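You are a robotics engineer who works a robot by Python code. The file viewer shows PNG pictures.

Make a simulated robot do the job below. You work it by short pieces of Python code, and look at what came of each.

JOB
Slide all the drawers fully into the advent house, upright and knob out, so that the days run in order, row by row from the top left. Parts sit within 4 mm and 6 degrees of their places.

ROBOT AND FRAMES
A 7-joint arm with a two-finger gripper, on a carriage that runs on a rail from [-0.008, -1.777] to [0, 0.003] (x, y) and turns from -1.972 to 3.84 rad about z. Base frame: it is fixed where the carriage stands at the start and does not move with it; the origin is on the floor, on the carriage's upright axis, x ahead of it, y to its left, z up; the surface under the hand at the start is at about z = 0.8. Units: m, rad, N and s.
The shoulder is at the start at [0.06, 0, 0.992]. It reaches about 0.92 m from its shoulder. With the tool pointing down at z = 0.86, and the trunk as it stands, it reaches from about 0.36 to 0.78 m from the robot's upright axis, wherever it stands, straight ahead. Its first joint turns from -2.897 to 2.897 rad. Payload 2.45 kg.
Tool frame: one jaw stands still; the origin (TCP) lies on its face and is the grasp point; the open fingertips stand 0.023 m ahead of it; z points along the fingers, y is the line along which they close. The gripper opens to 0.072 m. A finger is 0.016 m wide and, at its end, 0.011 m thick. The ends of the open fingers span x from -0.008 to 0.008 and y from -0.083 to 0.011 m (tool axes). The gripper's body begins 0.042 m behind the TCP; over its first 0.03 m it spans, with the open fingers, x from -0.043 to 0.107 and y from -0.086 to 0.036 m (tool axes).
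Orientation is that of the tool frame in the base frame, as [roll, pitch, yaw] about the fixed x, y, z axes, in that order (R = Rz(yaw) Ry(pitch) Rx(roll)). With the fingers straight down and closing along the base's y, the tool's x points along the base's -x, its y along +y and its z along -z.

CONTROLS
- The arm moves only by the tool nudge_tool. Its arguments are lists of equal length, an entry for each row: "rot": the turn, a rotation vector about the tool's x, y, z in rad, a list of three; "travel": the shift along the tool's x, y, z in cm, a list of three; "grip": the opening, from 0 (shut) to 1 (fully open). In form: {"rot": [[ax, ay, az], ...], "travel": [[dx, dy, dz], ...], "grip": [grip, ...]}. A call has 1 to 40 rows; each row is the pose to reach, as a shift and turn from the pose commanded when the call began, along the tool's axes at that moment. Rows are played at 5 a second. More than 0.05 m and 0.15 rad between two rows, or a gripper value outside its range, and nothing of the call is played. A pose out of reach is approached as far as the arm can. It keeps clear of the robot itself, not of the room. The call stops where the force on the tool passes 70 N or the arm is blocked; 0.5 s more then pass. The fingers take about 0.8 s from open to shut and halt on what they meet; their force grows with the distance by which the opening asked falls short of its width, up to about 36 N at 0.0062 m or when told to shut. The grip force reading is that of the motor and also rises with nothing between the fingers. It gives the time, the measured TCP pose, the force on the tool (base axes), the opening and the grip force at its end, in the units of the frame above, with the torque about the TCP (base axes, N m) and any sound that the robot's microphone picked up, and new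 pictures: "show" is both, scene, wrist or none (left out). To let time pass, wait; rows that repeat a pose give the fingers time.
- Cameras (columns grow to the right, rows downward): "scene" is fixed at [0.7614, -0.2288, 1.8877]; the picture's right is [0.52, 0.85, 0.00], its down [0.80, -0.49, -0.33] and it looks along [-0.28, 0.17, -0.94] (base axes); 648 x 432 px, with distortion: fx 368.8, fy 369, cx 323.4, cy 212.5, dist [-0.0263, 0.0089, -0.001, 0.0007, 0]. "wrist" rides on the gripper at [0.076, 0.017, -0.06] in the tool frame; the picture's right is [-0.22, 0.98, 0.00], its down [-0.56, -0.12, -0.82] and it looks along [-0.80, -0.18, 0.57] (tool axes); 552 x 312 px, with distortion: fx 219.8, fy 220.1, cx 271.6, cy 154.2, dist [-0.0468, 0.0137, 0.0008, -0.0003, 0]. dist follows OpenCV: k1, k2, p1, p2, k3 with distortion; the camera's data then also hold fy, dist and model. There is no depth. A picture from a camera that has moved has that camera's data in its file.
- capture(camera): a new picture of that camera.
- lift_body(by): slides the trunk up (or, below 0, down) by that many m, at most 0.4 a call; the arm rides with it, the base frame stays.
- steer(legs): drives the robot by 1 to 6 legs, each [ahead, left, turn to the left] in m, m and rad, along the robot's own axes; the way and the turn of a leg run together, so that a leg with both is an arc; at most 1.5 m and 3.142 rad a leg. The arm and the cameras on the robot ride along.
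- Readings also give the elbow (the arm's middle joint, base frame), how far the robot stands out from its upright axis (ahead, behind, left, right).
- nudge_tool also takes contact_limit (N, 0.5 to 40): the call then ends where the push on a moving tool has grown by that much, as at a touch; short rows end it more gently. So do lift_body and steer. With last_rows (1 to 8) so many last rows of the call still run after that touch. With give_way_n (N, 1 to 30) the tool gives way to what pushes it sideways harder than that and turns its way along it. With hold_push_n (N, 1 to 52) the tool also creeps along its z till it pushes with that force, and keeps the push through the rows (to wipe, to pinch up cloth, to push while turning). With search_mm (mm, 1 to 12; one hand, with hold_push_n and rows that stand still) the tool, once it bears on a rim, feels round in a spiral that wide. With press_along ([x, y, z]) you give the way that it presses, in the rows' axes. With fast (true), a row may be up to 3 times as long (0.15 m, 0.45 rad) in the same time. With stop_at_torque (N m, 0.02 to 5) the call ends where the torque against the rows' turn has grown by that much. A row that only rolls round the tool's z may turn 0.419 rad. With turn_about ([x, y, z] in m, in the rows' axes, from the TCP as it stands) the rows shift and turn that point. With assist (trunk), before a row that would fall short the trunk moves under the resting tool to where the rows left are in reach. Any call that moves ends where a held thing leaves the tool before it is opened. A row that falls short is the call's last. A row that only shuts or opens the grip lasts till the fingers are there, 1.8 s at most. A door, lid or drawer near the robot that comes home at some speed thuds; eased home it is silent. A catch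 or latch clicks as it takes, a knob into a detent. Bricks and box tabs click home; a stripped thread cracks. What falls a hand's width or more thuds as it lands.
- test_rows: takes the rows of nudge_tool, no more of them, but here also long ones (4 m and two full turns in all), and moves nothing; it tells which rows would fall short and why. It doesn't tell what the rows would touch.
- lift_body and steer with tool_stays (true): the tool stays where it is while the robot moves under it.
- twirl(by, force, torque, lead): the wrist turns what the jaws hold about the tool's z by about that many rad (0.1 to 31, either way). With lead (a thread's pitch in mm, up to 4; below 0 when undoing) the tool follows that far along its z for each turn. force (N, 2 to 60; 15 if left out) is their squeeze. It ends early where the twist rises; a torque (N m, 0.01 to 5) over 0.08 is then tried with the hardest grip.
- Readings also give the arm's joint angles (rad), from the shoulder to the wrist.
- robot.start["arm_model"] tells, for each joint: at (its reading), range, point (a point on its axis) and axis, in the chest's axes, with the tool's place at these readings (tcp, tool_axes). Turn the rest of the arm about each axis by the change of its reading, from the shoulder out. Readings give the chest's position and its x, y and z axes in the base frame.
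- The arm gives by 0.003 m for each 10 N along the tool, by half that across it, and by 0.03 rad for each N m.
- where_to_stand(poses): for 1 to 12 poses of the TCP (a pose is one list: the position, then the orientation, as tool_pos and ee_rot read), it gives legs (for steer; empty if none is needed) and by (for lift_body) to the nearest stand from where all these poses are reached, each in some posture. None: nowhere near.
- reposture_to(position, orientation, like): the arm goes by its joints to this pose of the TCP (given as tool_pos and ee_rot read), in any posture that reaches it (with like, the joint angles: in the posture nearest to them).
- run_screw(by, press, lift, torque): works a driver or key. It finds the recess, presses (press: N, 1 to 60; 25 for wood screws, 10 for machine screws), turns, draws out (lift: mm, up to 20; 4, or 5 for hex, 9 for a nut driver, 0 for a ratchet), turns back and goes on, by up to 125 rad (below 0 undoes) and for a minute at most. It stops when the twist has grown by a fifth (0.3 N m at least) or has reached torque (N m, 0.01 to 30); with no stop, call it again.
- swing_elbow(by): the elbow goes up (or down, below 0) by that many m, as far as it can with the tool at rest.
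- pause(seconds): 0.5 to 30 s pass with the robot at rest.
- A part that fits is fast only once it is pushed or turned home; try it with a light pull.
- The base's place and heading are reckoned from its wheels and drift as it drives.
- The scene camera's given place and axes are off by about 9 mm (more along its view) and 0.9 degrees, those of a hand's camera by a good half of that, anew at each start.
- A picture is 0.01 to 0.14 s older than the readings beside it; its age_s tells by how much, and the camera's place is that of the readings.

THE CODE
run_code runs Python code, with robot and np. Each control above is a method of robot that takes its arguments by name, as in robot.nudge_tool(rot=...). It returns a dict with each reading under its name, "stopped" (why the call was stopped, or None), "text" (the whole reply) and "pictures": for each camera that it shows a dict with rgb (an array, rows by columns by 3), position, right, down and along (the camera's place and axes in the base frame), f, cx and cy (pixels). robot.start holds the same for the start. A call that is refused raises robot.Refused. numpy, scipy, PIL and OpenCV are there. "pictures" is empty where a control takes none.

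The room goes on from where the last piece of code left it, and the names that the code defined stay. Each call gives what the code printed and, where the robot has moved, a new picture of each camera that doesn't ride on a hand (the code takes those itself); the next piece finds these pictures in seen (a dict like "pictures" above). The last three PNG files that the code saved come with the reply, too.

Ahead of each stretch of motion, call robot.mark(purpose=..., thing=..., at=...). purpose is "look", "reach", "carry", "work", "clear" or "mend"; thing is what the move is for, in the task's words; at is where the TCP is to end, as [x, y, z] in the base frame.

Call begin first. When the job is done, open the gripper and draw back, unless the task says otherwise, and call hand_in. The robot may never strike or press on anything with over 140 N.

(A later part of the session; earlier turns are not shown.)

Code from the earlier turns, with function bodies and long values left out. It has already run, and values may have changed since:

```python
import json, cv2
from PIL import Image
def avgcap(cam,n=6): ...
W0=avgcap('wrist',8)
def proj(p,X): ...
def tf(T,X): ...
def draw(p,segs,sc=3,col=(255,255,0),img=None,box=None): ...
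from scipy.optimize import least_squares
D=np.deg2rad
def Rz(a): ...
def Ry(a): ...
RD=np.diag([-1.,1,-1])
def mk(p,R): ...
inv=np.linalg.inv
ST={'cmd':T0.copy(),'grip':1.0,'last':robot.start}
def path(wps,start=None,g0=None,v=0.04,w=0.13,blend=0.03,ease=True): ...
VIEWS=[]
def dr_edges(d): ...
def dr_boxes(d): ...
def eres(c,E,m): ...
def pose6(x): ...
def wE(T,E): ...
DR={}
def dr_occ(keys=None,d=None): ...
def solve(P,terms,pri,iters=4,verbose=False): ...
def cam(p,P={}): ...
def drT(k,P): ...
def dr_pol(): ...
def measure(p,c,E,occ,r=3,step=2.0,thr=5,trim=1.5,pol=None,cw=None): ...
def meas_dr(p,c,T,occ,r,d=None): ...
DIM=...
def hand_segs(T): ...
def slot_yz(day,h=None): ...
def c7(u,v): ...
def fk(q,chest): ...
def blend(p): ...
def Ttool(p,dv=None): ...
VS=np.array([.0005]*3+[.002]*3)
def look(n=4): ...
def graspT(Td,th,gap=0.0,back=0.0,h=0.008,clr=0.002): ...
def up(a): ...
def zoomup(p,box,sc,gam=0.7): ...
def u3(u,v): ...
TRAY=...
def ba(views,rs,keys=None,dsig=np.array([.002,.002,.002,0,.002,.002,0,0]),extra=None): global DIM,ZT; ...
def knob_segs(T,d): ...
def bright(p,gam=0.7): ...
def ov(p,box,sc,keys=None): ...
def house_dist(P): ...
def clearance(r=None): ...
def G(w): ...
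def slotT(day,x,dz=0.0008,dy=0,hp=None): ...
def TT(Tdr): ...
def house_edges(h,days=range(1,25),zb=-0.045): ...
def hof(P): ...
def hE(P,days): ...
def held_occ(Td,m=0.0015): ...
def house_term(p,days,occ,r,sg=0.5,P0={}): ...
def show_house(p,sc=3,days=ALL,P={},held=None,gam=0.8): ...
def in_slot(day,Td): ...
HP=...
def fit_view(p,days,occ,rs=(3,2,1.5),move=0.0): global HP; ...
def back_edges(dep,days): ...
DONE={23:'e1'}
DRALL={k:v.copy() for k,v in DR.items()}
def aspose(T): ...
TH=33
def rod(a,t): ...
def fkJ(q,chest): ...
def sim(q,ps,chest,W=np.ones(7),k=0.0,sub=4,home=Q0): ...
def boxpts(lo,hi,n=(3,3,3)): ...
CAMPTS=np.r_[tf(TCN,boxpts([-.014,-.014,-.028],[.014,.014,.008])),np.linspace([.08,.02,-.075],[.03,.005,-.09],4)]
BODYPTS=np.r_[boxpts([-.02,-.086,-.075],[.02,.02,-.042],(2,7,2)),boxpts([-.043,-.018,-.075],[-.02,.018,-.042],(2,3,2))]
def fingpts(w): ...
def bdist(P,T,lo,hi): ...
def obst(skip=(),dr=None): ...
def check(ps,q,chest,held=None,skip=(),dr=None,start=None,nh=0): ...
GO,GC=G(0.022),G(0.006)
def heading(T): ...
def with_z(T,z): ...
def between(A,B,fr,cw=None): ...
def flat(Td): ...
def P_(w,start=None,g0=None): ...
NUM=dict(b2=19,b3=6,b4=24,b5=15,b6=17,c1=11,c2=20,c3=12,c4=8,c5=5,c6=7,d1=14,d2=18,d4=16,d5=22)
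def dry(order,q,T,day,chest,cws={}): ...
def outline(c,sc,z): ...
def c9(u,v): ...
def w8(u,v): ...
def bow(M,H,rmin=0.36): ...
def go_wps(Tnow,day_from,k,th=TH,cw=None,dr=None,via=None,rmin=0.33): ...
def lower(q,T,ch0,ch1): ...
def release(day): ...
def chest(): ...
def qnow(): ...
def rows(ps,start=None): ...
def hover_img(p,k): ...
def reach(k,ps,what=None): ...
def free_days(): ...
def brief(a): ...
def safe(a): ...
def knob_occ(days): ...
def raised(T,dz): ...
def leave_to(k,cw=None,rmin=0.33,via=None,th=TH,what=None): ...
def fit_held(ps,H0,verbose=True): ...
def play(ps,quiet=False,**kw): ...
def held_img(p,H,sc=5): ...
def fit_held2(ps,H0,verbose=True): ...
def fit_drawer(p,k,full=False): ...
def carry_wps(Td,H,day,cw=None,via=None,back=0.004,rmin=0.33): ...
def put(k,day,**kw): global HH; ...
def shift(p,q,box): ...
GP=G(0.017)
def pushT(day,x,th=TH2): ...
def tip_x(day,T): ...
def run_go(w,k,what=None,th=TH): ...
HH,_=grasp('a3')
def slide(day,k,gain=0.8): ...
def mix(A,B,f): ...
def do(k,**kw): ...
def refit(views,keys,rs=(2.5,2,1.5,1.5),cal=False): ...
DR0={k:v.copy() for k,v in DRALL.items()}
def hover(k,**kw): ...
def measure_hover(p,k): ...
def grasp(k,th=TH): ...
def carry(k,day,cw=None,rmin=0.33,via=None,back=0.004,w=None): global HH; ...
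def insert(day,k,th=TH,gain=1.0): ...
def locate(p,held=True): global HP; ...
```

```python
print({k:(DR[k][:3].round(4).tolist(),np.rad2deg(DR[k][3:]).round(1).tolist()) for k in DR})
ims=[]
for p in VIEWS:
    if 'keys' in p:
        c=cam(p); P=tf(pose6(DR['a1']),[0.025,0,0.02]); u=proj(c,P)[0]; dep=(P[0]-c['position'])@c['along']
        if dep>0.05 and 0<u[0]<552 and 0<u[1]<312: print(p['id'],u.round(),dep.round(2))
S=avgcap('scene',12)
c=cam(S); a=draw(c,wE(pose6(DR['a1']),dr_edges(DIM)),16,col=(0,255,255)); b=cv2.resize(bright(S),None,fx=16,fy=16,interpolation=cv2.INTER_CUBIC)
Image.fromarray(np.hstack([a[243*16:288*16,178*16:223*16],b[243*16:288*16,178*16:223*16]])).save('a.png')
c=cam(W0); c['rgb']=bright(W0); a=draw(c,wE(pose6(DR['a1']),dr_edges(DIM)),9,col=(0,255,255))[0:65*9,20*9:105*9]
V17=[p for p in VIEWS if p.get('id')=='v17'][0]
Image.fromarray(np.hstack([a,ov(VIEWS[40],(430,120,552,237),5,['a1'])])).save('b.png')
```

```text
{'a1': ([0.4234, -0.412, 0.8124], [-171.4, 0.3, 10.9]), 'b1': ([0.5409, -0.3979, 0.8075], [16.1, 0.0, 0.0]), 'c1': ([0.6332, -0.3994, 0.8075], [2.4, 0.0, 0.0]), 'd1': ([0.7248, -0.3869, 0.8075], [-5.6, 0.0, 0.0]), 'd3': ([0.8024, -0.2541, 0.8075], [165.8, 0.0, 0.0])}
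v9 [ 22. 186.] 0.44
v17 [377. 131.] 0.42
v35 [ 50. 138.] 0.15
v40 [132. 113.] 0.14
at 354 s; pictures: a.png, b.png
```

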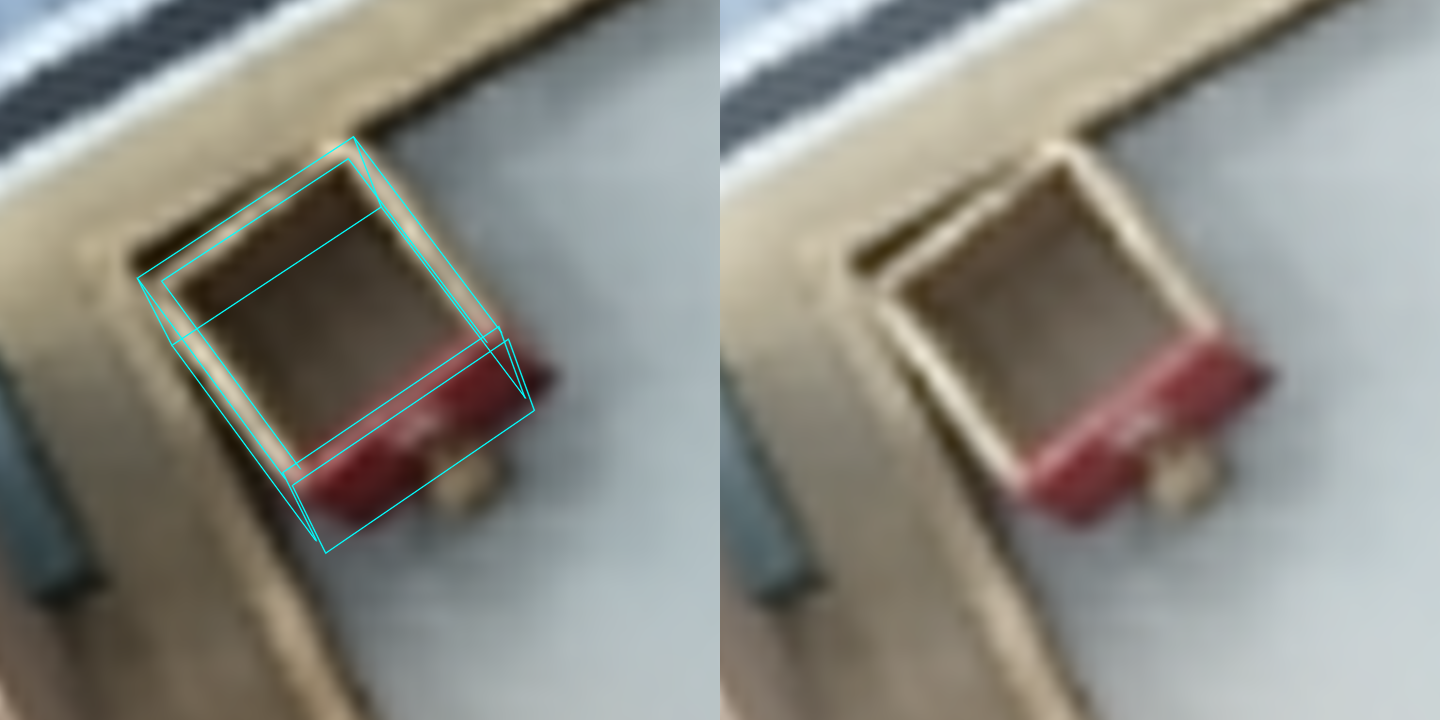

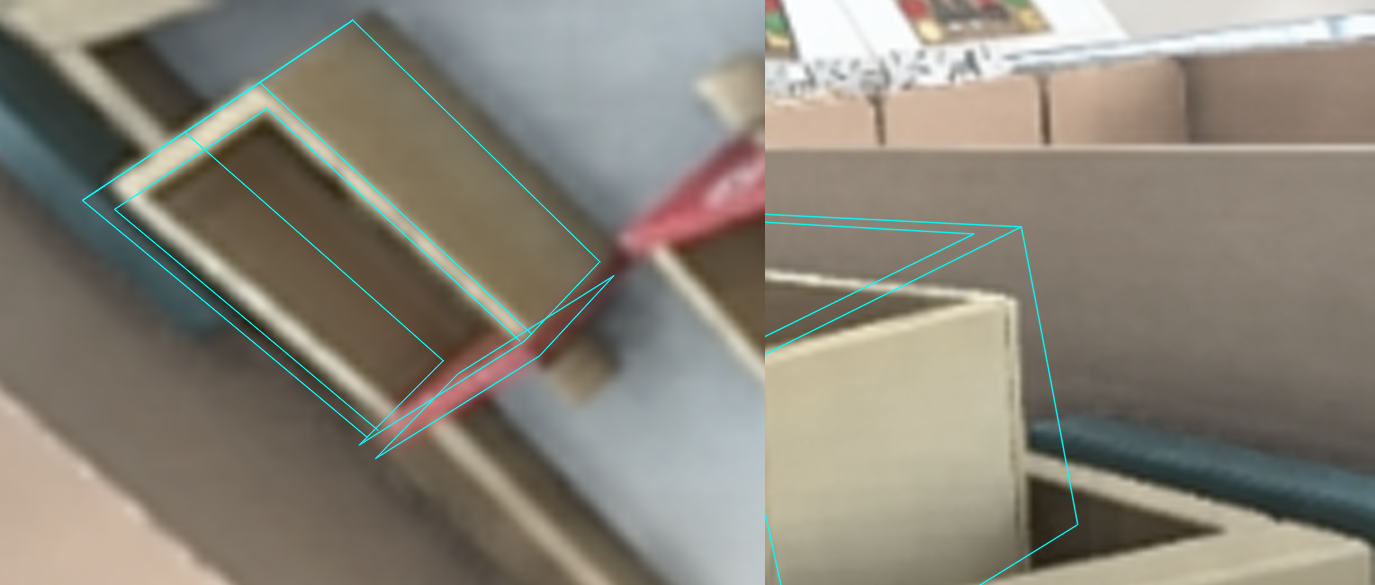

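```python
x=np.array([0.4255,-0.4085,0.8075,D(-170),0,0]); vs=[S,W0,VIEWS[35],VIEWS[40]]
for r_ in (4,3,2,1.5,1.5):
    P={'x':x.copy()}; pri={'x':(x.copy(),np.array([.005,.005,0,.1,0,0]))}; terms=[]
    for p in vs:
        ks=p.get('keys',['b1']); occ=[(pose6(DRALL[k]),lo,hi) for k in ks if k!='a1' for lo,hi in dr_boxes(DIM)]+TRAY+[(pose6(x),lo,hi) for lo,hi in dr_boxes(DIM)]
        m=meas_dr(p,cam(p),pose6(x),occ,r_*(1.5 if p in vs[2:] and False else 1)) if False else meas_dr(p,cam(p),pose6(x),occ,r_)
        if m is not None: terms.append((['x'],(lambda P,p=p,m=m:eres(cam(p),wE(pose6(P['x']),dr_edges(DIM)),m)/0.7),1.0))
    P,C=solve(P,terms,pri,2); x=P['x']
print(x[:3].round(4),np.rad2deg(x[3]).round(1),[np.median(np.abs(t[1](P)*.7)).round(2) for t in terms])
DR['a1']=x.copy(); DRALL['a1']=x.copy(); DR0['a1']=x.copy()
c=cam(W0); c['rgb']=bright(W0); a=draw(c,wE(pose6(DR['a1']),dr_edges(DIM)),9,col=(0,255,255))[0:65*9,20*9:105*9]
Image.fromarray(np.hstack([a,ov(VIEWS[40],(370,140,492,257),5,['a1'])])).save('b.png')
for k,o in (('b1','a1'),('a1','b1')):
    for th in (33,24,20,17,15):
        T=graspT(pose6(DR[k]),th); P=tf(T,CAMPTS); print(k,th,'cam clearance',bdist(P,pose6(DR[o]),[0,-.022,0],[.05,.022,.04]).min().round(4),'cam low',(P[:,2].min()-.8075).round(4),'body',min(bdist(tf(T,BODYPTS),*t[1:]).min() for t in obst([k])).round(4))
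```

```text
[ 0.4229 -0.4042  0.8075] -169.2 [np.float64(0.49), np.float64(0.33), np.float64(0.3), np.float64(0.43)]
b1 33 cam clearance -0.0164 cam low 0.0203 body 0.0021
b1 24 cam clearance -0.0 cam low 0.0364 body 0.0097
b1 20 cam clearance 0.0082 cam low 0.0434 body 0.0127
b1 17 cam clearance 0.0135 cam low 0.0485 body 0.0148
b1 15 cam clearance 0.0167 cam low 0.0518 body 0.0161
a1 33 cam clearance -0.0181 cam low 0.0203 body 0.0488
a1 24 cam clearance -0.0 cam low 0.0364 body 0.0548
a1 20 cam clearance 0.0082 cam low 0.0434 body 0.0572
a1 17 cam clearance 0.0134 cam low 0.0485 body 0.0588
a1 15 cam clearance 0.0167 cam low 0.0518 body 0.0599
at 354 s; pictures: b.png
```

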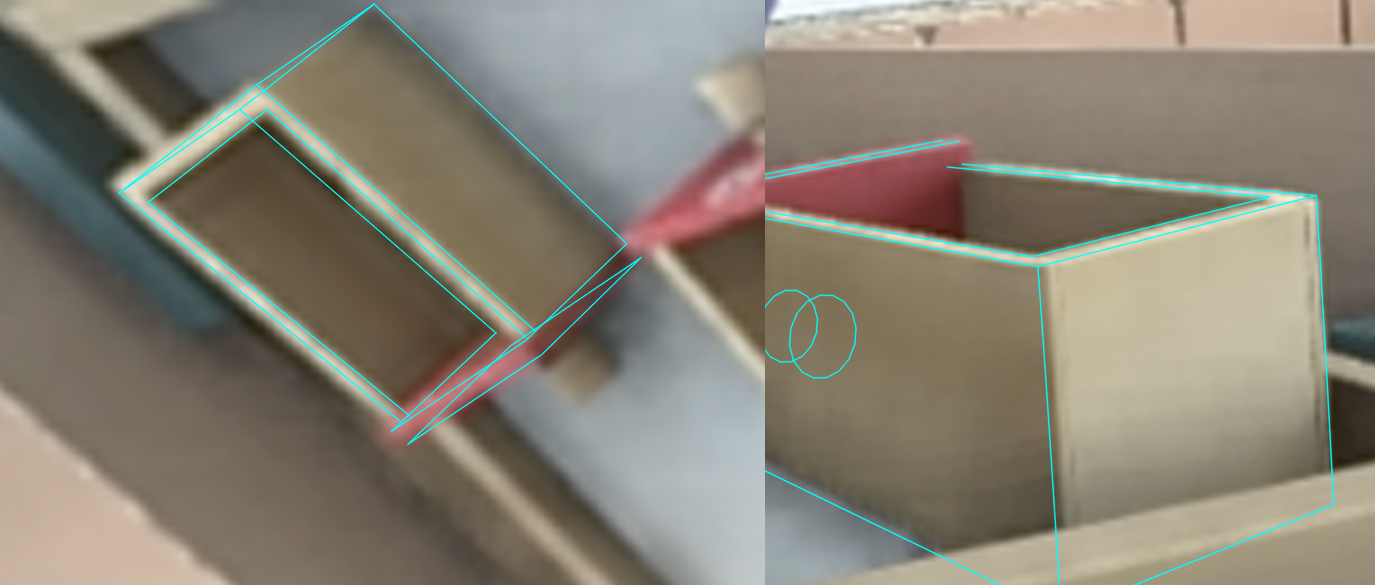

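```python
def insert_steep(day,k,th):
    s0=in_slot(day,ST['cmd']@HH); x0=s0[0]/1e3
    robot.mark(purpose='work',thing='drawer %d: slide home in its cubby'%day,at=pushT(day,0)[:3,3].round(4).tolist())
    xs=[x for x in (-.057,-.0535,-.0515,-.0497,-.0478,-.045,-.0405,-.0357,-.031,-.0262,-.0215,-.0175) if x0+0.001<x]
    if -0.0518<x0<-0.048: xs=[-.0515,-.0515]+xs
    ps=[(TT(slotT(day,x,np.interp(x,[-.035,-.015],[.0027,.0014]),0.0002)),GC) for x in xs]+[(TT(slotT(day,-.0168,0.001,0.001)),GP)]
    ps+=[(pushT(day,x,t),GP) for x,t in ((-.0185,th+4),(-.0165,28),(-.013,32),(-.0095,35))]+[(pushT(day,x),GP) for x in (-.0065,-.0037,-.002,-.0007,.0005,.0016,.0027,.0038)]
    hs=[house_dist(tf(T,BODYPTS)).min() for T,g in ps]; q,a=check(ps[:-5],qnow(),chest()); print({n:a[n] for n in('body','wrist','fore','lim')}); assert a['body'][0]>0.003 and a['wrist'][0]>0.005
    r=play(ps,quiet=None,contact_limit=3.2)
    if r['stopped']: ST['grip']=GC if r['width']<0.0135 else GP
    p=look(); locate(p); tx=tip_x(day,Ttool(p))*1e3
    print('day',day,'tip x',round(tx,1),'F',r['wrist_force'],'w',r['width'],(r['stopped'] or 'no stop')[:18],'of',len(ps))
    if r['width']<0.0135: print('  held at',in_slot(day,Ttool(p)@HH).tolist())
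    elif tx>-2.2: DONE[day]=k; ST['day']=day
    Image.fromarray(np.hstack([held_img(ST['Vm'],HH,4)[:460],show_house(p,2,days=[day])[110:570]])).save('p%d.png'%day)
    return p,tx
w=go_wps(ST['cmd'],ST['day'],'b1',th=18); Td=pose6(DR['b1']); w[-1]=(graspT(Td,18,gap=0.004,back=0.038),GO)
V=run_go(w,'b1',th=18); measure_hover(V,'b1'); Image.fromarray(zoomup(V,(0,0,552,312),2,0.8)).save('b.png')
```

```text
go b1 [ 0.8  0.6  0.   1.4  0.   1.1 -1.6] {'rows': 21}
b1 moved mm [ 0.6 -1.2  0.1] deg [0.1 0.  0. ] n 83 res 0.13 out 0.01 dv [ 0.2  0.   0.6 -0.1 -1.3  0.1]
  multi-view: d mm [-0.5  0.7] yaw -0.04 sd 0.25 views 6 dv [ 0.3  0.7  0.7 -2.1  0.7 -3.1]
at 358 s; pictures: scene, h.png, b.png
```

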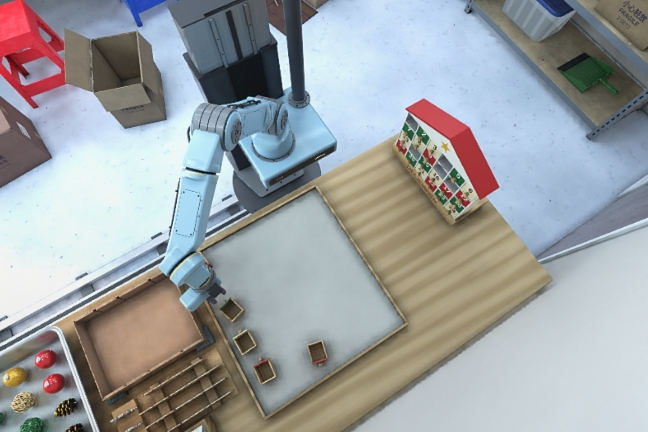

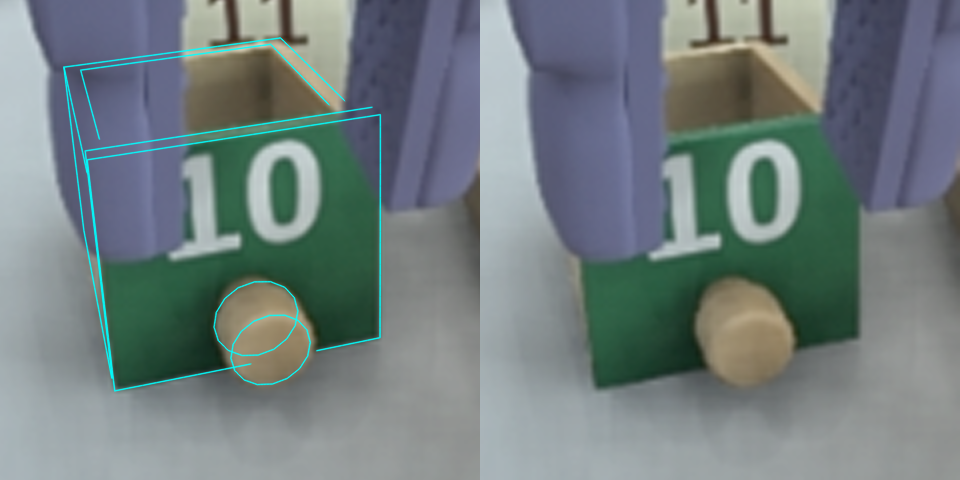

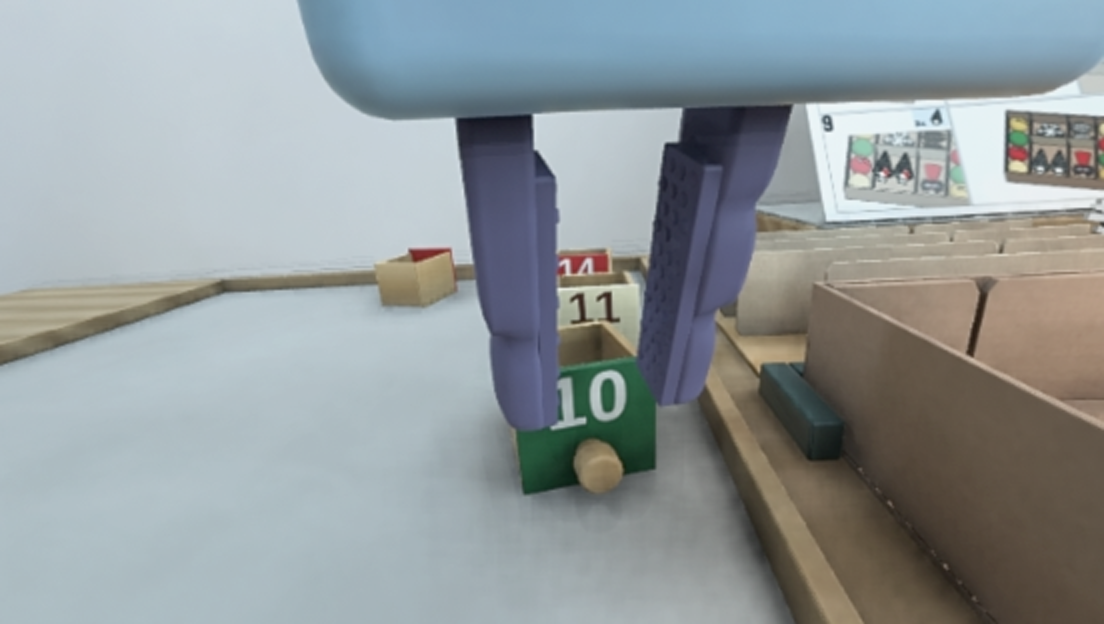

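```python
HH,_=grasp('b1',18); V=carry('b1',10); V,tx=insert_steep(10,'b1',18)
```

```text
grasp: err before [ 0.  -2.   2.4] after [ 0.5  1.4 -0.2] F [1.3, 0.4, -0.2] w 0.0109
carry [ 0.   0.4  0.5  1.4 -0.3  1.4 -1.6] {'rows': 21}
held: score 12.8 d mm [ 0.  0. -0.]
run-in [-72.9, -2.14, 6.63, -0.29, -0.2, -0.04, -2.39, 6.81] w 0.0109 same grip 0.97
at mouth [-56.13, -0.2, 3.81, 0.18, -0.17, -0.06, -0.05, 3.96]
{'body': (0.006, 'house'), 'wrist': (0.024, 'roof'), 'fore': (0.044, 'roof'), 'lim': (1.06, 'j4')}
day 10 tip x -0.8 F [0.0, -1.2, 0.1] w 0.0171 stopped in row 23: of 24
at 372 s; pictures: scene, p10.png
```

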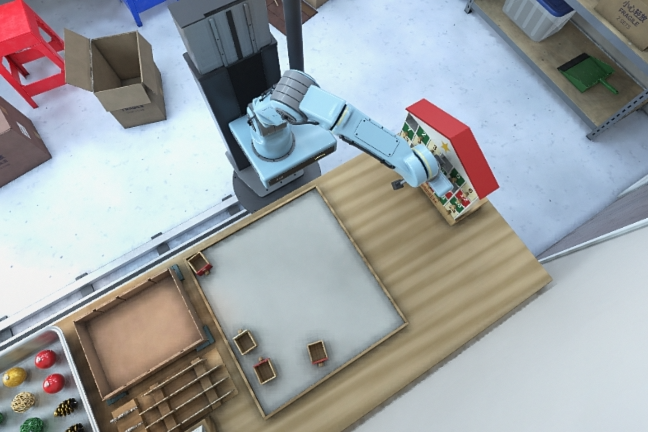

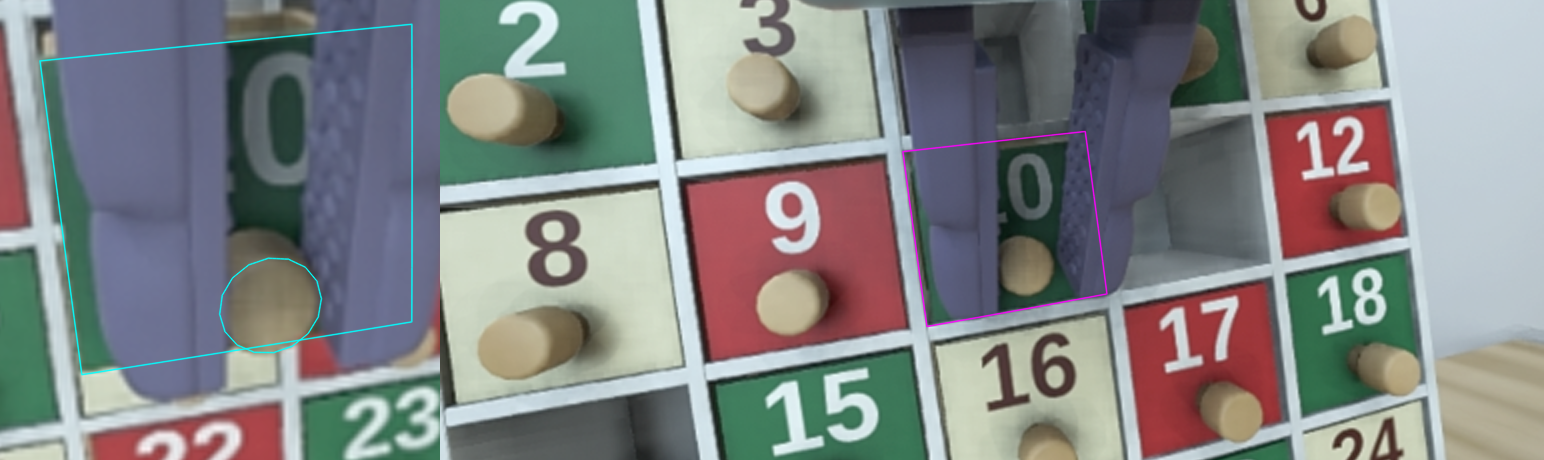

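```python
def do_th(k,th):
    global HH
    p=hover(k,th=th); h=hover_img(p,k)[::2,::2]; day=NUM[k]
    HH,_=grasp(k,th); carry(k,day)
    for i in range(3):
        p,tx=insert(day,k,th=th,gain=0.8 if i==0 else 0.9)
        if day in DONE or not -56<tx<-5: break
    hh=np.zeros((460,480,3),np.uint8); hh[110:350]=h; import os; os.remove('h.png')
    Image.fromarray(np.hstack([hh,show_house(p,2,days=[day])[110:570]])).save('p%d.png'%day); assert day in DONE
do_th('c1',28); do_th('d1',33)
```

```text
go c1 [ 0.7  0.7  0.   1.3  0.2  0.9 -1.2] {'rows': 19}
c1 moved mm [-1.1 -0.7  0.1] deg [0.5 0.  0. ] n 98 res 0.22 out 0.03 dv [ 0.1  0.   0.3  0.8 -0.4 -0.4]
  multi-view: d mm [ 0.3 -0.4] yaw 0.48 sd 0.17 views 6 dv [ 0.3 -0.4  0.4 -1.2 -2.7 -4. ]
grasp: err before [-0.1  2.3 -1.2] after [-1.6 -0.6  0.4] F [0.0, -0.2, -0.5] w 0.011
carry [ 0.1  0.6  0.5  1.3 -0.2  1.4 -1.7] {'rows': 21}
held: score 11.7 d mm [ 0.  -0.3  0.3]
run-in [-72.5, -3.75, 2.36, -0.54, 0.42, -0.06, -4.22, 1.99] w 0.011 same grip 0.91
at mouth [-55.35, -0.16, 1.77, -0.05, -0.26, 0.1, -0.21, 1.99]
day 11 tip x -0.9 F [0.3, -1.7, -0.4] w 0.0171 t 389.5 stopped in row 20: of 22 []
  side 0.7
go d1 [ 0.6  0.9 -0.   1.   0.2  0.9 -1. ] {'rows': 19}
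d1 moved mm [ 2.5 -2.3  0.1] deg [0.2 0.  0. ] n 86 res 0.21 out 0.02 dv [ 0.4  0.1  0.4 -0.9  2.1  0.6]
  multi-view: d mm [-1.3  1. ] yaw 1.28 sd 0.19 views 6 dv [0.7 1.1 0.9 3.  3.5 1.1]
grasp: err before [-0.3  1.6  1.5] after [0.4 0.6 0.3] F [0.0, -0.5, -0.3] w 0.011
carry [ 0.4  0.3  0.8  2.   0.2  1.  -1.8] {'rows': 22}
held: score 22.0 d mm [0.4 0.  0.1]
run-in [-73.74, 3.49, 6.17, 0.23, 0.0, -0.07, 3.68, 6.17] w 0.011 same grip 0.86
at mouth [-55.73, 1.0, 2.18, 0.21, -0.01, -0.1, 1.18, 2.19]
day 14 tip x -0.8 F [-0.6, -1.2, 0.3] w 0.0172 t 407.1 stopped in row 20: of 22 []
  side 0.3
at 407 s; pictures: scene, p11.png, p14.png
```

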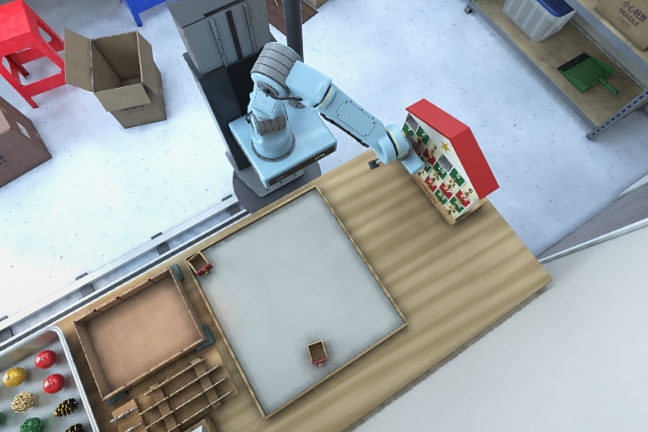

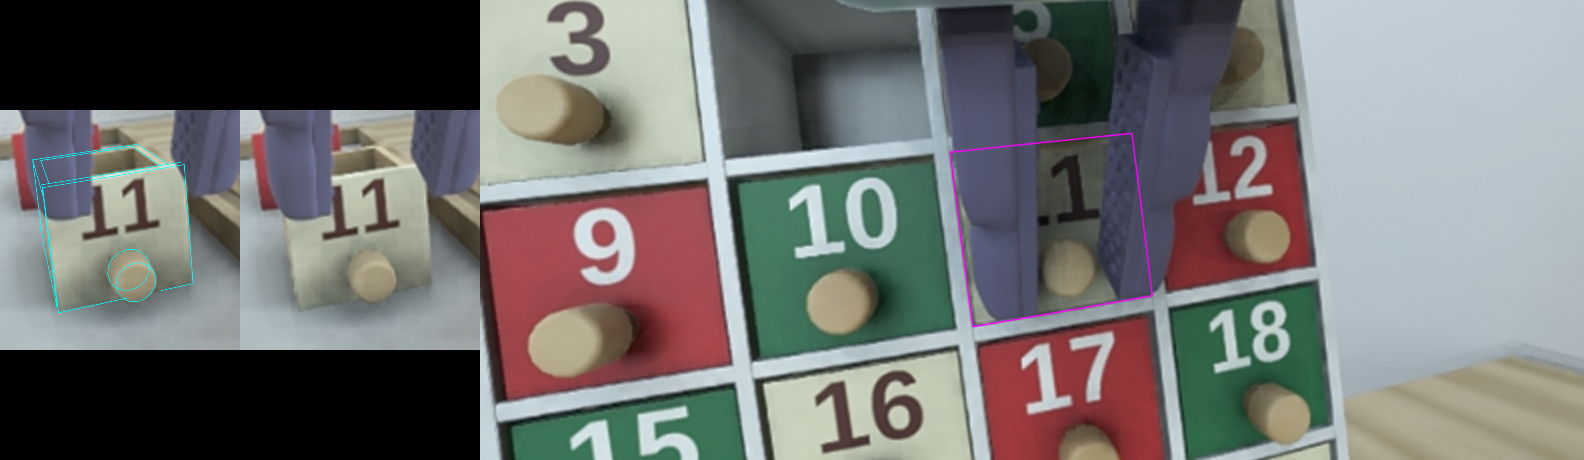

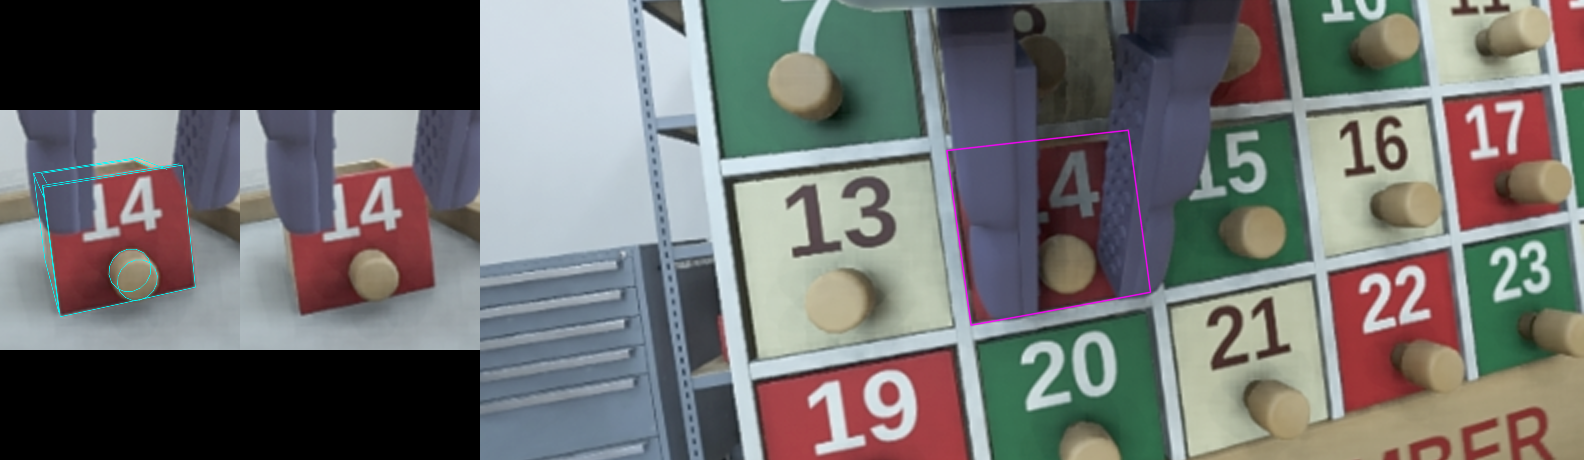

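```python
def sideT(Td,th=28,gap=0.0,back=0.0,h=0.012):
    R=Rz(np.pi)@Ry(-D(th))@RD; tip=np.array([0.018,-(0.022+gap),h]); return Td@mk(tip-(0.023+back)*R[:,2],R)
GS=G(0.056); Td=pose6(DR['d3']); day=ST['day']
w=go_wps(ST['cmd'],day,'d3')[:2]; A=w[1][0]; B=sideT(Td,gap=0.006,back=0.085)
w+=[(with_z(mix(A,B,0.5),0.93),G(0.04)),(B,GS),(sideT(Td,gap=0.006,back=0.05),GS)]
ps=P_(w); Tg=sideT(Td,gap=0.005); q1,a=check(ps[1:]+[(Tg,GS)],qnow(),chest(),skip=['d3']); print(q1.round(2),a)
NEW=np.array([0.62,-0.16,0.8075,D(90),0,0]); Tn=pose6(NEW); Hs=inv(sideT(Td))@Td
def move_wps(Td,Tn,Hs,g):
    M=between(flat(Td),Tn,[0.5])[0]
    return [(raised(Td,0.022)@inv(Hs),g),(raised(M,0.03)@inv(Hs),g),(raised(Tn,0.02)@inv(Hs),g),(raised(Tn,0.004)@inv(Hs),g)]
pm=P_(move_wps(Td,Tn,Hs,G(.04)),sideT(Td),G(.04)); q2,b=check(pm,q1,chest(),held=Hs,skip=['d3']); print(q2.round(2),b)
Ta=pose6(DR['a1']); dr={'a1':DR['a1'],'d3':NEW}
def to_a1(Tn):
    A=sideT(Tn,gap=0.005,back=0.06); B=graspT(Ta,TH,gap=0.004,back=0.075)
    return [(A,GS),(with_z(mix(A,B,0.5),0.915),G(0.035)),(B,GO),(graspT(Ta,TH,gap=0.004,back=0.042),GO)]
pa=P_(to_a1(Tn),sideT(Tn,gap=0.005),GS); q3,c_=check(pa+[(graspT(Ta,TH,gap=.002),GO)],q2,chest(),skip=['a1'],dr=dr); print(q3.round(2),c_)
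H=inv(graspT(Ta,TH))@Ta
for d in (1,4):
    pc=P_(carry_wps(Ta,H,d,cw=False),graspT(Ta,TH),GC); q4,e=check(pc,q3,chest(),held=H,dr={'d3':NEW},nh=2); print(d,q4.round(2),e)
print(robot.test_rows(**rows(ps+[(Tg,GS)]+pm[::2]+pa[::2]))['text'])
```

```text
[ 0.25  0.93 -0.13  0.91 -0.09  0.97 -0.38] {'cam': (0.033, 'trayfloor'), 'body': (0.06, 'trayfloor'), 'fing': (0.008, 'trayfloor'), 'upper': (0.101, 'rim'), 'fore': (0.122, 'roof'), 'wrist': (0.102, 'roof'), 'lim': (0.6, 'j4'), 'elb': 0.91, 'j6': 0.82, 'dq': 0.15, 'rows': 17}
[-0.38  0.81 -0.83  1.41 -0.22  1.17  0.97] {'cam': (0.032, 'rim'), 'body': (0.064, 'trayfloor'), 'fing': (0.012, 'trayfloor'), 'held': (0.004, 'trayfloor'), 'upper': (0.104, 'rim'), 'fore': (0.141, 'rim'), 'wrist': (0.121, 'rim'), 'lim': (0.85, 'j4'), 'elb': 0.89, 'j6': 0.92, 'dq': 0.17, 'rows': 12}
[ 0.18  1.03 -1.11  1.24 -0.24  1.8   1.25] {'cam': (0.02, 'trayfloor'), 'body': (0.043, 'd3'), 'fing': (0.004, 'trayfloor'), 'upper': (0.09, 'rim'), 'fore': (0.11, 'box'), 'wrist': (0.09, 'box'), 'lim': (0.78, 'j6'), 'elb': 1.01, 'j6': 1.23, 'dq': 0.18, 'rows': 15}
1 [-2.32 -0.81 -1.17  1.9  -0.88  1.26 -0.72] {'cam': (0.038, 'trayfloor'), 'body': (0.064, 'rim'), 'fing': (0.021, 'trayfloor'), 'held': (0.012, 'house'), 'upper': (0.095, 'rim'), 'fore': (0.126, 'box'), 'wrist': (0.106, 'box'), 'lim': (0.42, 'j4'), 'elb': 1.16, 'j6': 0.79, 'dq': 0.14, 'rows': 38}
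4 [-0.69  0.43 -0.69  1.42  0.33  1.71 -2.2 ] {'cam': (0.038, 'trayfloor'), 'body': (0.064, 'rim'), 'fing': (0.021, 'trayfloor'), 'held': (0.012, 'house'), 'upper': (0.095, 'rim'), 'fore': (0.126, 'box'), 'wrist': (0.106, 'box'), 'lim': (0.48, 'j4'), 'elb': 1.16, 'j6': 0.6, 'dq': 0.29, 'rows': 38}
every row is in reach
at 407 s; pictures: scene
```

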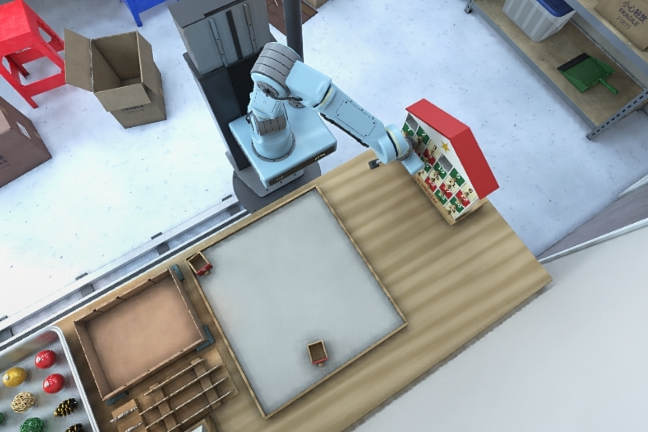

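```python
robot.mark(purpose='reach',thing='far red drawer whose knob faces the wall (by its sides)',at=sideT(Td)[:3,3].round(4).tolist())
r=play(ps,quiet=True); V=look(); V['keys']=list(DR); x0=DR['d3'].copy()
for r_ in (6,4,3,2,1.5):
    P={'d3':DR['d3'].copy(),V['id']:V['dv'].copy()}; pri={'d3':(x0,np.array([.003,.003,.0002,.02,0,0])),V['id']:(0,VS)}
    m=meas_dr(V,cam(V),pose6(DR['d3']),dr_occ(['d3'])+TRAY,r_); fn=lambda P:eres(cam(V,P),wE(pose6(P['d3']),dr_edges(DIM)),m)/0.5
    P,C=solve(P,[(['d3',V['id']],fn,max(.8,r_/2))],pri,3); DR['d3']=P['d3']; V['dv']=P[V['id']]
print(((DR['d3']-x0)[:3]*1e3).round(1),np.rad2deg(DR['d3']-x0)[3].round(1),np.median(np.abs(fn(P)*.5)).round(2))
Image.fromarray(ov(V,(200,130,420,312),5,['d3'])).save('a.png')
```

```text
[3.3 0.8 0. ] 2.9 0.34
at 411 s; pictures: scene, a.png
```

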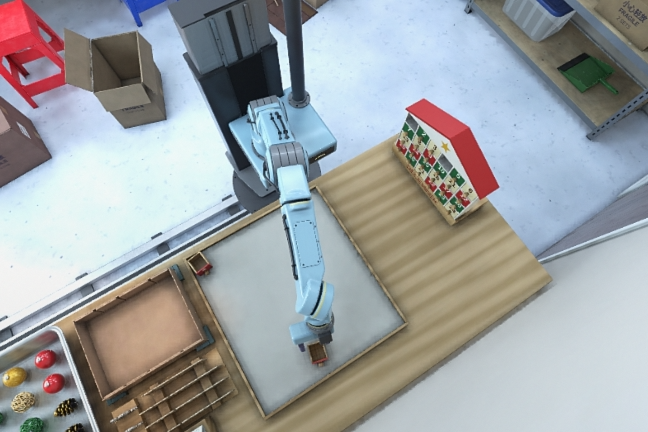

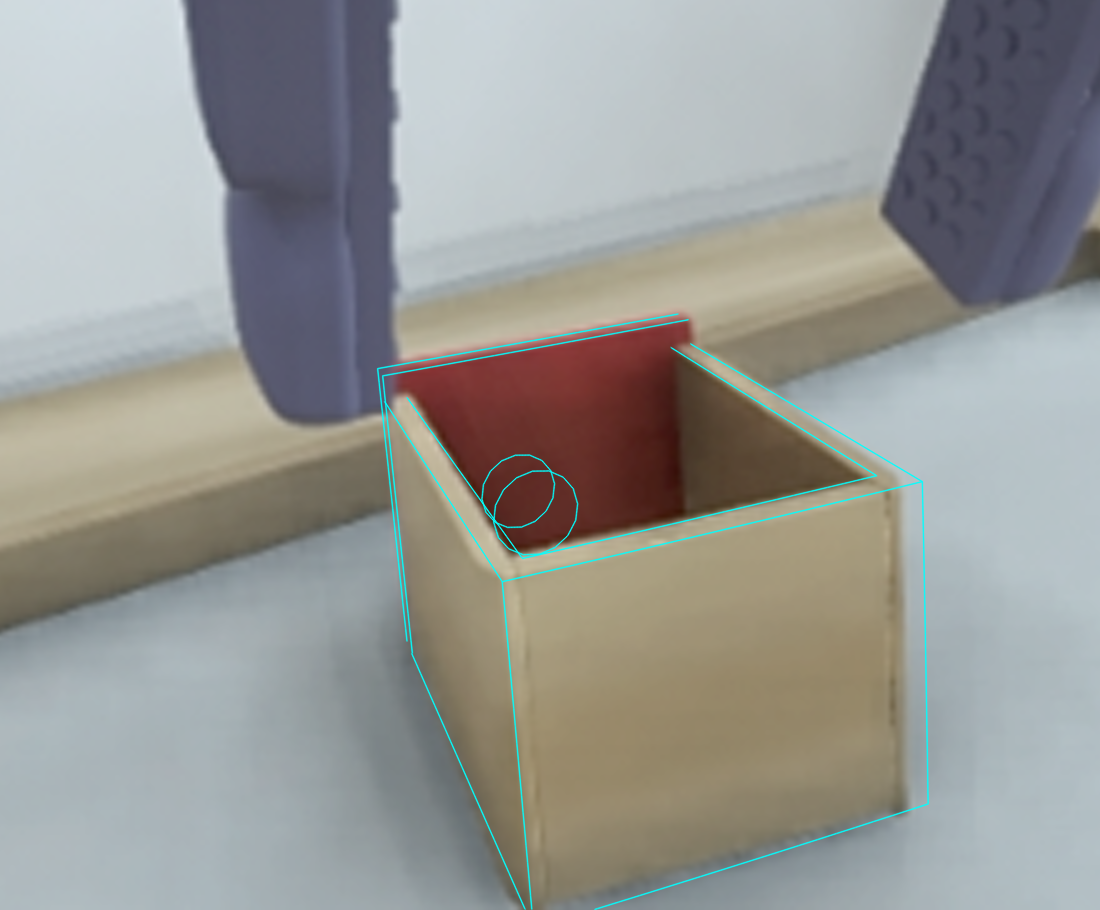

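```python
def u5(u,v): return (551-(200+(u+.5)/5-.5),311-(130+(v+.5)/5-.5))
pts=[([.05,.022,.0362],u5(899,484)),([.05,.022,0],u5(906,811)),([0,.022,.0397],u5(686,315)),([.05,-.022,.0362],u5(490,574))]
o=least_squares(lambda x:np.concatenate([proj(cam(V),tf(pose6([x[0],x[1],.8075,x[2],0,0]),P))[0]-uv for P,uv in pts]),DR['d3'][[0,1,3]]); print(o.x[:2],np.rad2deg(o.x[2]),o.fun.round(1))
DR['d3'][[0,1,3]]=o.x; Td=pose6(DR['d3']); Image.fromarray(ov(V,(200,130,420,312),4,['d3'])).save('a.png'); assert np.abs(o.fun).max()<2.5
ST['cmd']=mix(V['cmd'],Ttool(V),0.55)
r=play(path([(sideT(Td,gap=0.005,back=0.012),GS),(sideT(Td,gap=0.003),G(0.054))],v=0.018,blend=0.008),quiet=True); assert not r['stopped']
Tg=sideT(Td,gap=0.0); r=play([(mix(ST['cmd'],Tg,0.7),G(0.052)),(Tg,G(0.048)),(Tg,G(0.039))]); V=look()
Hs=inv(Ttool(V))@Td; print(Hs[:3,3],(inv(sideT(Td))@Td)[:3,3]); assert 0.040<r['width']<0.046
Image.fromarray(ov(V,(200,100,420,282),4,['d3'])).save('b.png')
robot.mark(purpose='carry',thing='red drawer, stood nearer and turned so that its knob can be gripped',at=(Tn@inv(Hs))[:3,3].round(4).tolist())
pm=P_(move_wps(Td,Tn,Hs,G(.039))[:3]+[(raised(Tn,0.009)@inv(Hs),G(.039))])+[(raised(Tn,0.005)@inv(Hs),G(.039))]
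r=play(pm); assert not r['stopped']
r=play([(raised(Tn,z)@inv(Hs),G(.039)) for z in (.003,.0015,.0003,-.0008,-.002,-.003)],contact_limit=2.5); V=look(); print((inv(Tn)@Ttool(V)@Hs)[:3,3])
```

```text
[ 0.80700575 -0.25495358] 165.44731793837744 [-1.6  0.2 -1.5  1.1  1.   0.5  2.2  0.1]
t 414.4 pos [0.7848, -0.2279, 0.8416] err mm [ 0.1 -1.5  1.8] F [0.7, 0.6, -0.3] w 0.0431 gf 21.5 q [0.267, 0.942, -0.113, 0.864, -0.103, 0.998, -0.403] 
[-0.0091426  -0.02093059  0.04317708] [-0.0102594  -0.022       0.04204586]
t 417.4 pos [0.6409, -0.1324, 0.8447] err mm [ 0.1 -0.8 -1.7] F [-0.2, 0.5, 0.1] w 0.0431 gf 21.8 q [-0.375, 0.796, -0.815, 1.41, -0.234, 1.166, 0.984] 
t 418.9 pos [0.6427, -0.1318, 0.8402] err mm [ 1.9 -0.2  1.8] F [-0.2, -0.4, 0.4] w 0.0431 gf 21.8 q [-0.375, 0.801, -0.812, 1.412, -0.23, 1.159, 0.99] stopped in row 5: the force on the tool changed by as much as was asked; the commanded pose now lies on the row's line, as far along as the tool got
[ 1.03325261e-05 -2.03526559e-03 -1.11640950e-03]
at 419 s; pictures: scene, a.png, b.png
```

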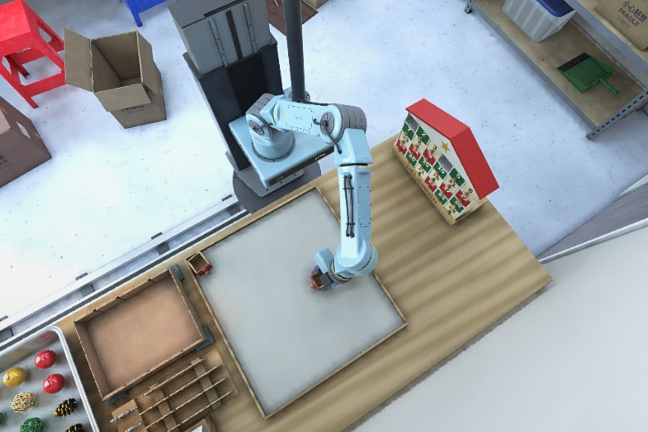

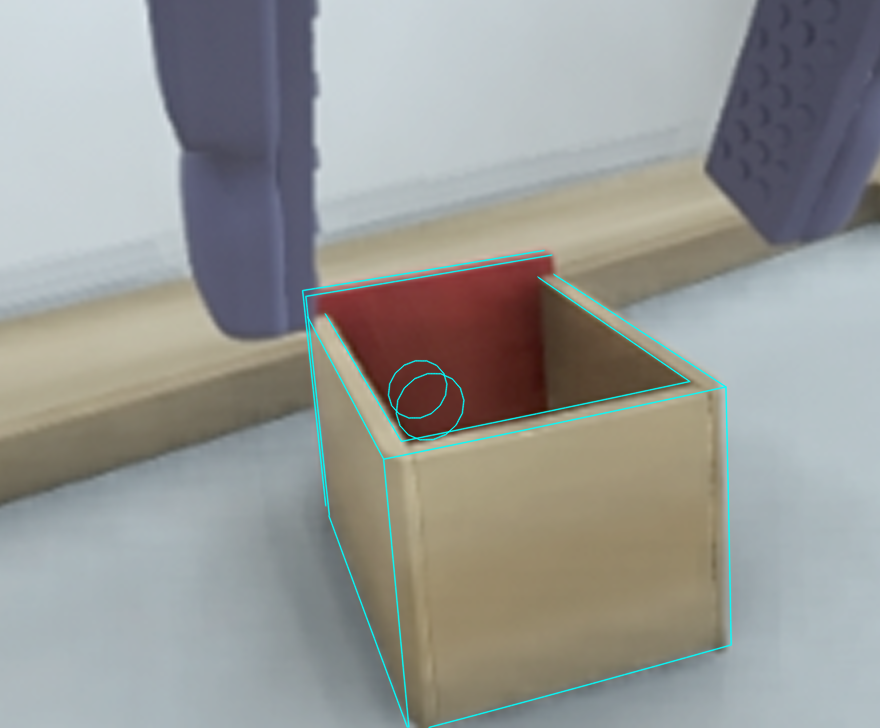

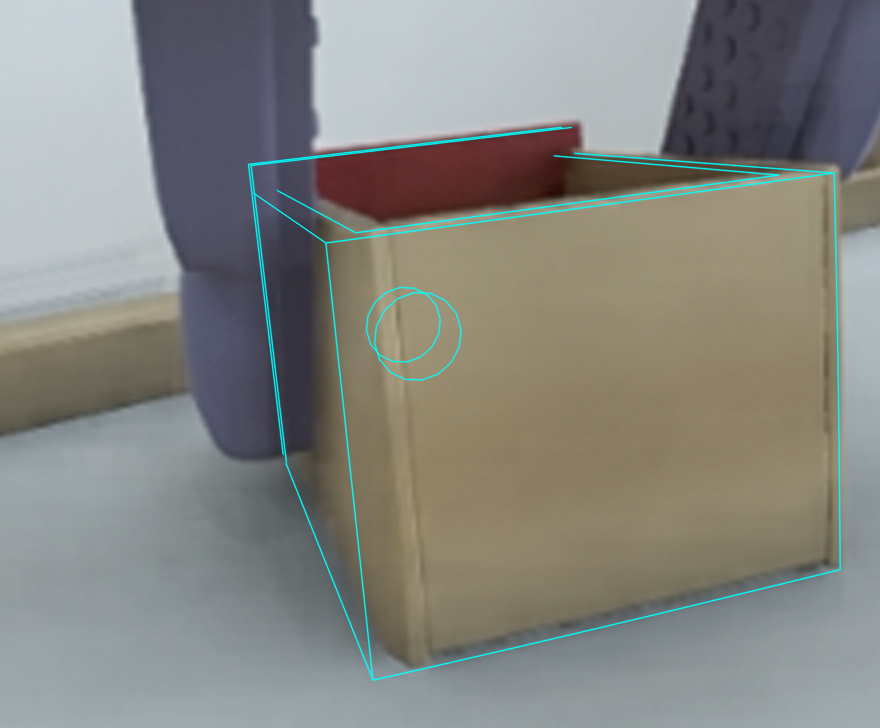

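```python
Tnow=Ttool(V); Tn2=Tnow@Hs; DR.pop('d3'); DR['f3']=np.array([Tn2[0,3],Tn2[1,3],0.8075,heading(Tn2),0,0]); DRALL['f3']=DR['f3'].copy(); DR0['f3']=DR['f3'].copy(); print(DR['f3'])
robot.mark(purpose='clear',thing='red drawer just stood down',at=sideT(pose6(DR['f3']),gap=0.005,back=0.06)[:3,3].round(4).tolist())
T1=Tnow@mk([0,0.004,0],np.eye(3)); ps=P_(to_a1(pose6(DR['f3'])),T1,GS); q,a=check(ps+[(graspT(Ta,TH,gap=.002),GO)],qnow(),chest(),skip=['a1']); print(q.round(1),brief(a)); assert safe(a)
play([(mix(Tnow,T1,0.3),G(0.048)),(T1,GS)],quiet=True)
V=reach('a1',ps,'red drawer in the tray corner'); measure_hover(V,'a1')
```

```text
[ 0.62203527 -0.15998967  0.8075      1.56893562  0.          0.        ]
[ 0.2  1.  -1.1  1.2 -0.2  1.8  1.3] {'fing': (0.003, 'f3'), 'rows': 15}
Traceback (most recent call last):
  File "code73", line 4, in <module>
    T1=Tnow@mk([0,0.004,0],np.eye(3)); ps=P_(to_a1(pose6(DR['f3'])),T1,GS); q,a=check(ps+[(graspT(Ta,TH,gap=.002),GO)],qnow(),chest(),skip=['a1']); print(q.round(1),brief(a)); assert safe(a)
                                                                                                                                                                                       ~~~~^^^
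AssertionError
at 419 s; pictures: none, as the robot has not moved
```

```python
GS=G(0.058); Tf=pose6(DR['f3']); T1=Tnow@mk([0,0.006,0],np.eye(3))
B=graspT(Ta,TH,gap=0.004,back=0.075); A=sideT(Tf,gap=0.007,back=0.065)
ps=P_([(A,GS),(with_z(mix(A,B,0.5),0.92),G(0.04)),(B,GO),(graspT(Ta,TH,gap=0.004,back=0.042),GO)],T1,GS)
q,a=check(ps+[(graspT(Ta,TH,gap=.002),GO)],qnow(),chest(),skip=['a1']); print(q.round(1),brief(a)); assert safe(a)
play([(mix(Tnow,T1,0.3),G(0.048)),(T1,GS)],quiet=True)
V=reach('a1',ps,'red drawer in the tray corner'); measure_hover(V,'a1')
```

```text
[ 0.2  1.  -1.1  1.2 -0.2  1.8  1.3] {'rows': 15}
t 423.0 pos [0.4665, -0.4038, 0.8709] err mm [-1.7  2.4  0.9] F [1.0, 0.1, -0.5] w 0.0221 gf 0.1 q [0.209, 1.0, -1.073, 1.103, -0.363, 1.976, 1.208] 
a1 moved mm [-2.  -2.9  0. ] deg [-1.5  0.   0. ] n 109 res 0.17 out 0.06 dv [ 0.1 -0.1  0.  -0.   1.5 -0.2]
  multi-view: d mm [-0.5 -0.1] yaw -0.11 sd 0.53 views 6 dv [ 0.1 -0.1 -0.   0.   0.1 -0.1]
at 423 s; pictures: scene, h.png
```

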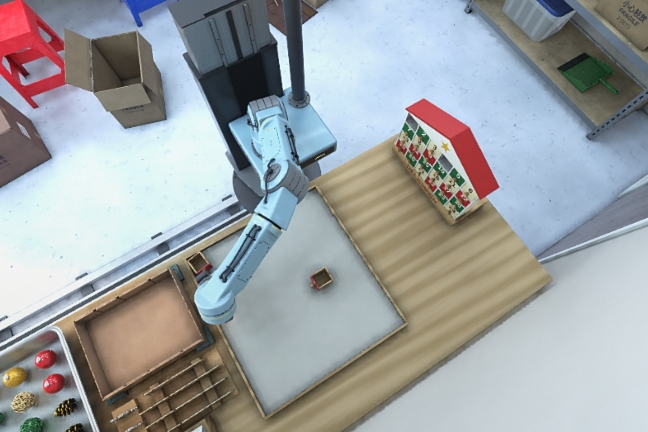

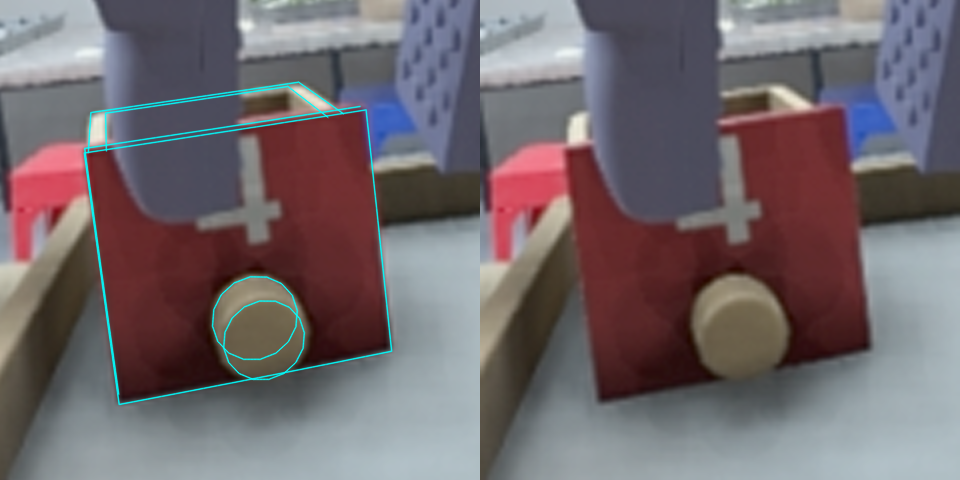

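```python
NUM.update(a1=4,f3=1)
HH,_=grasp('a1'); V=carry('a1',4,cw=False); V=slide(4,'a1')
```

```text
grasp: err before [ 0.5 -0.3  1.3] after [ 0.9 -1.1  0.3] F [0.2, -1.2, 0.3] w 0.011
carry [-0.7  0.4 -0.7  1.4  0.3  1.7 -2.2] {'rows': 40}
held: score 22.0 d mm [0.  0.  0.4]
run-in [-73.66, -1.02, 5.52, -0.26, -0.16, -0.13, -1.25, 5.66] w 0.011 same grip 0.84
at mouth [-54.06, 0.03, 1.51, 0.25, 0.22, 0.12, 0.25, 1.31]
day 4 tip x -0.8 F [-0.3, -0.8, 0.1] w 0.0175 t 439.9 stopped in row 20: of 21 []
  side -0.8
at 440 s; pictures: scene, p4.png
```

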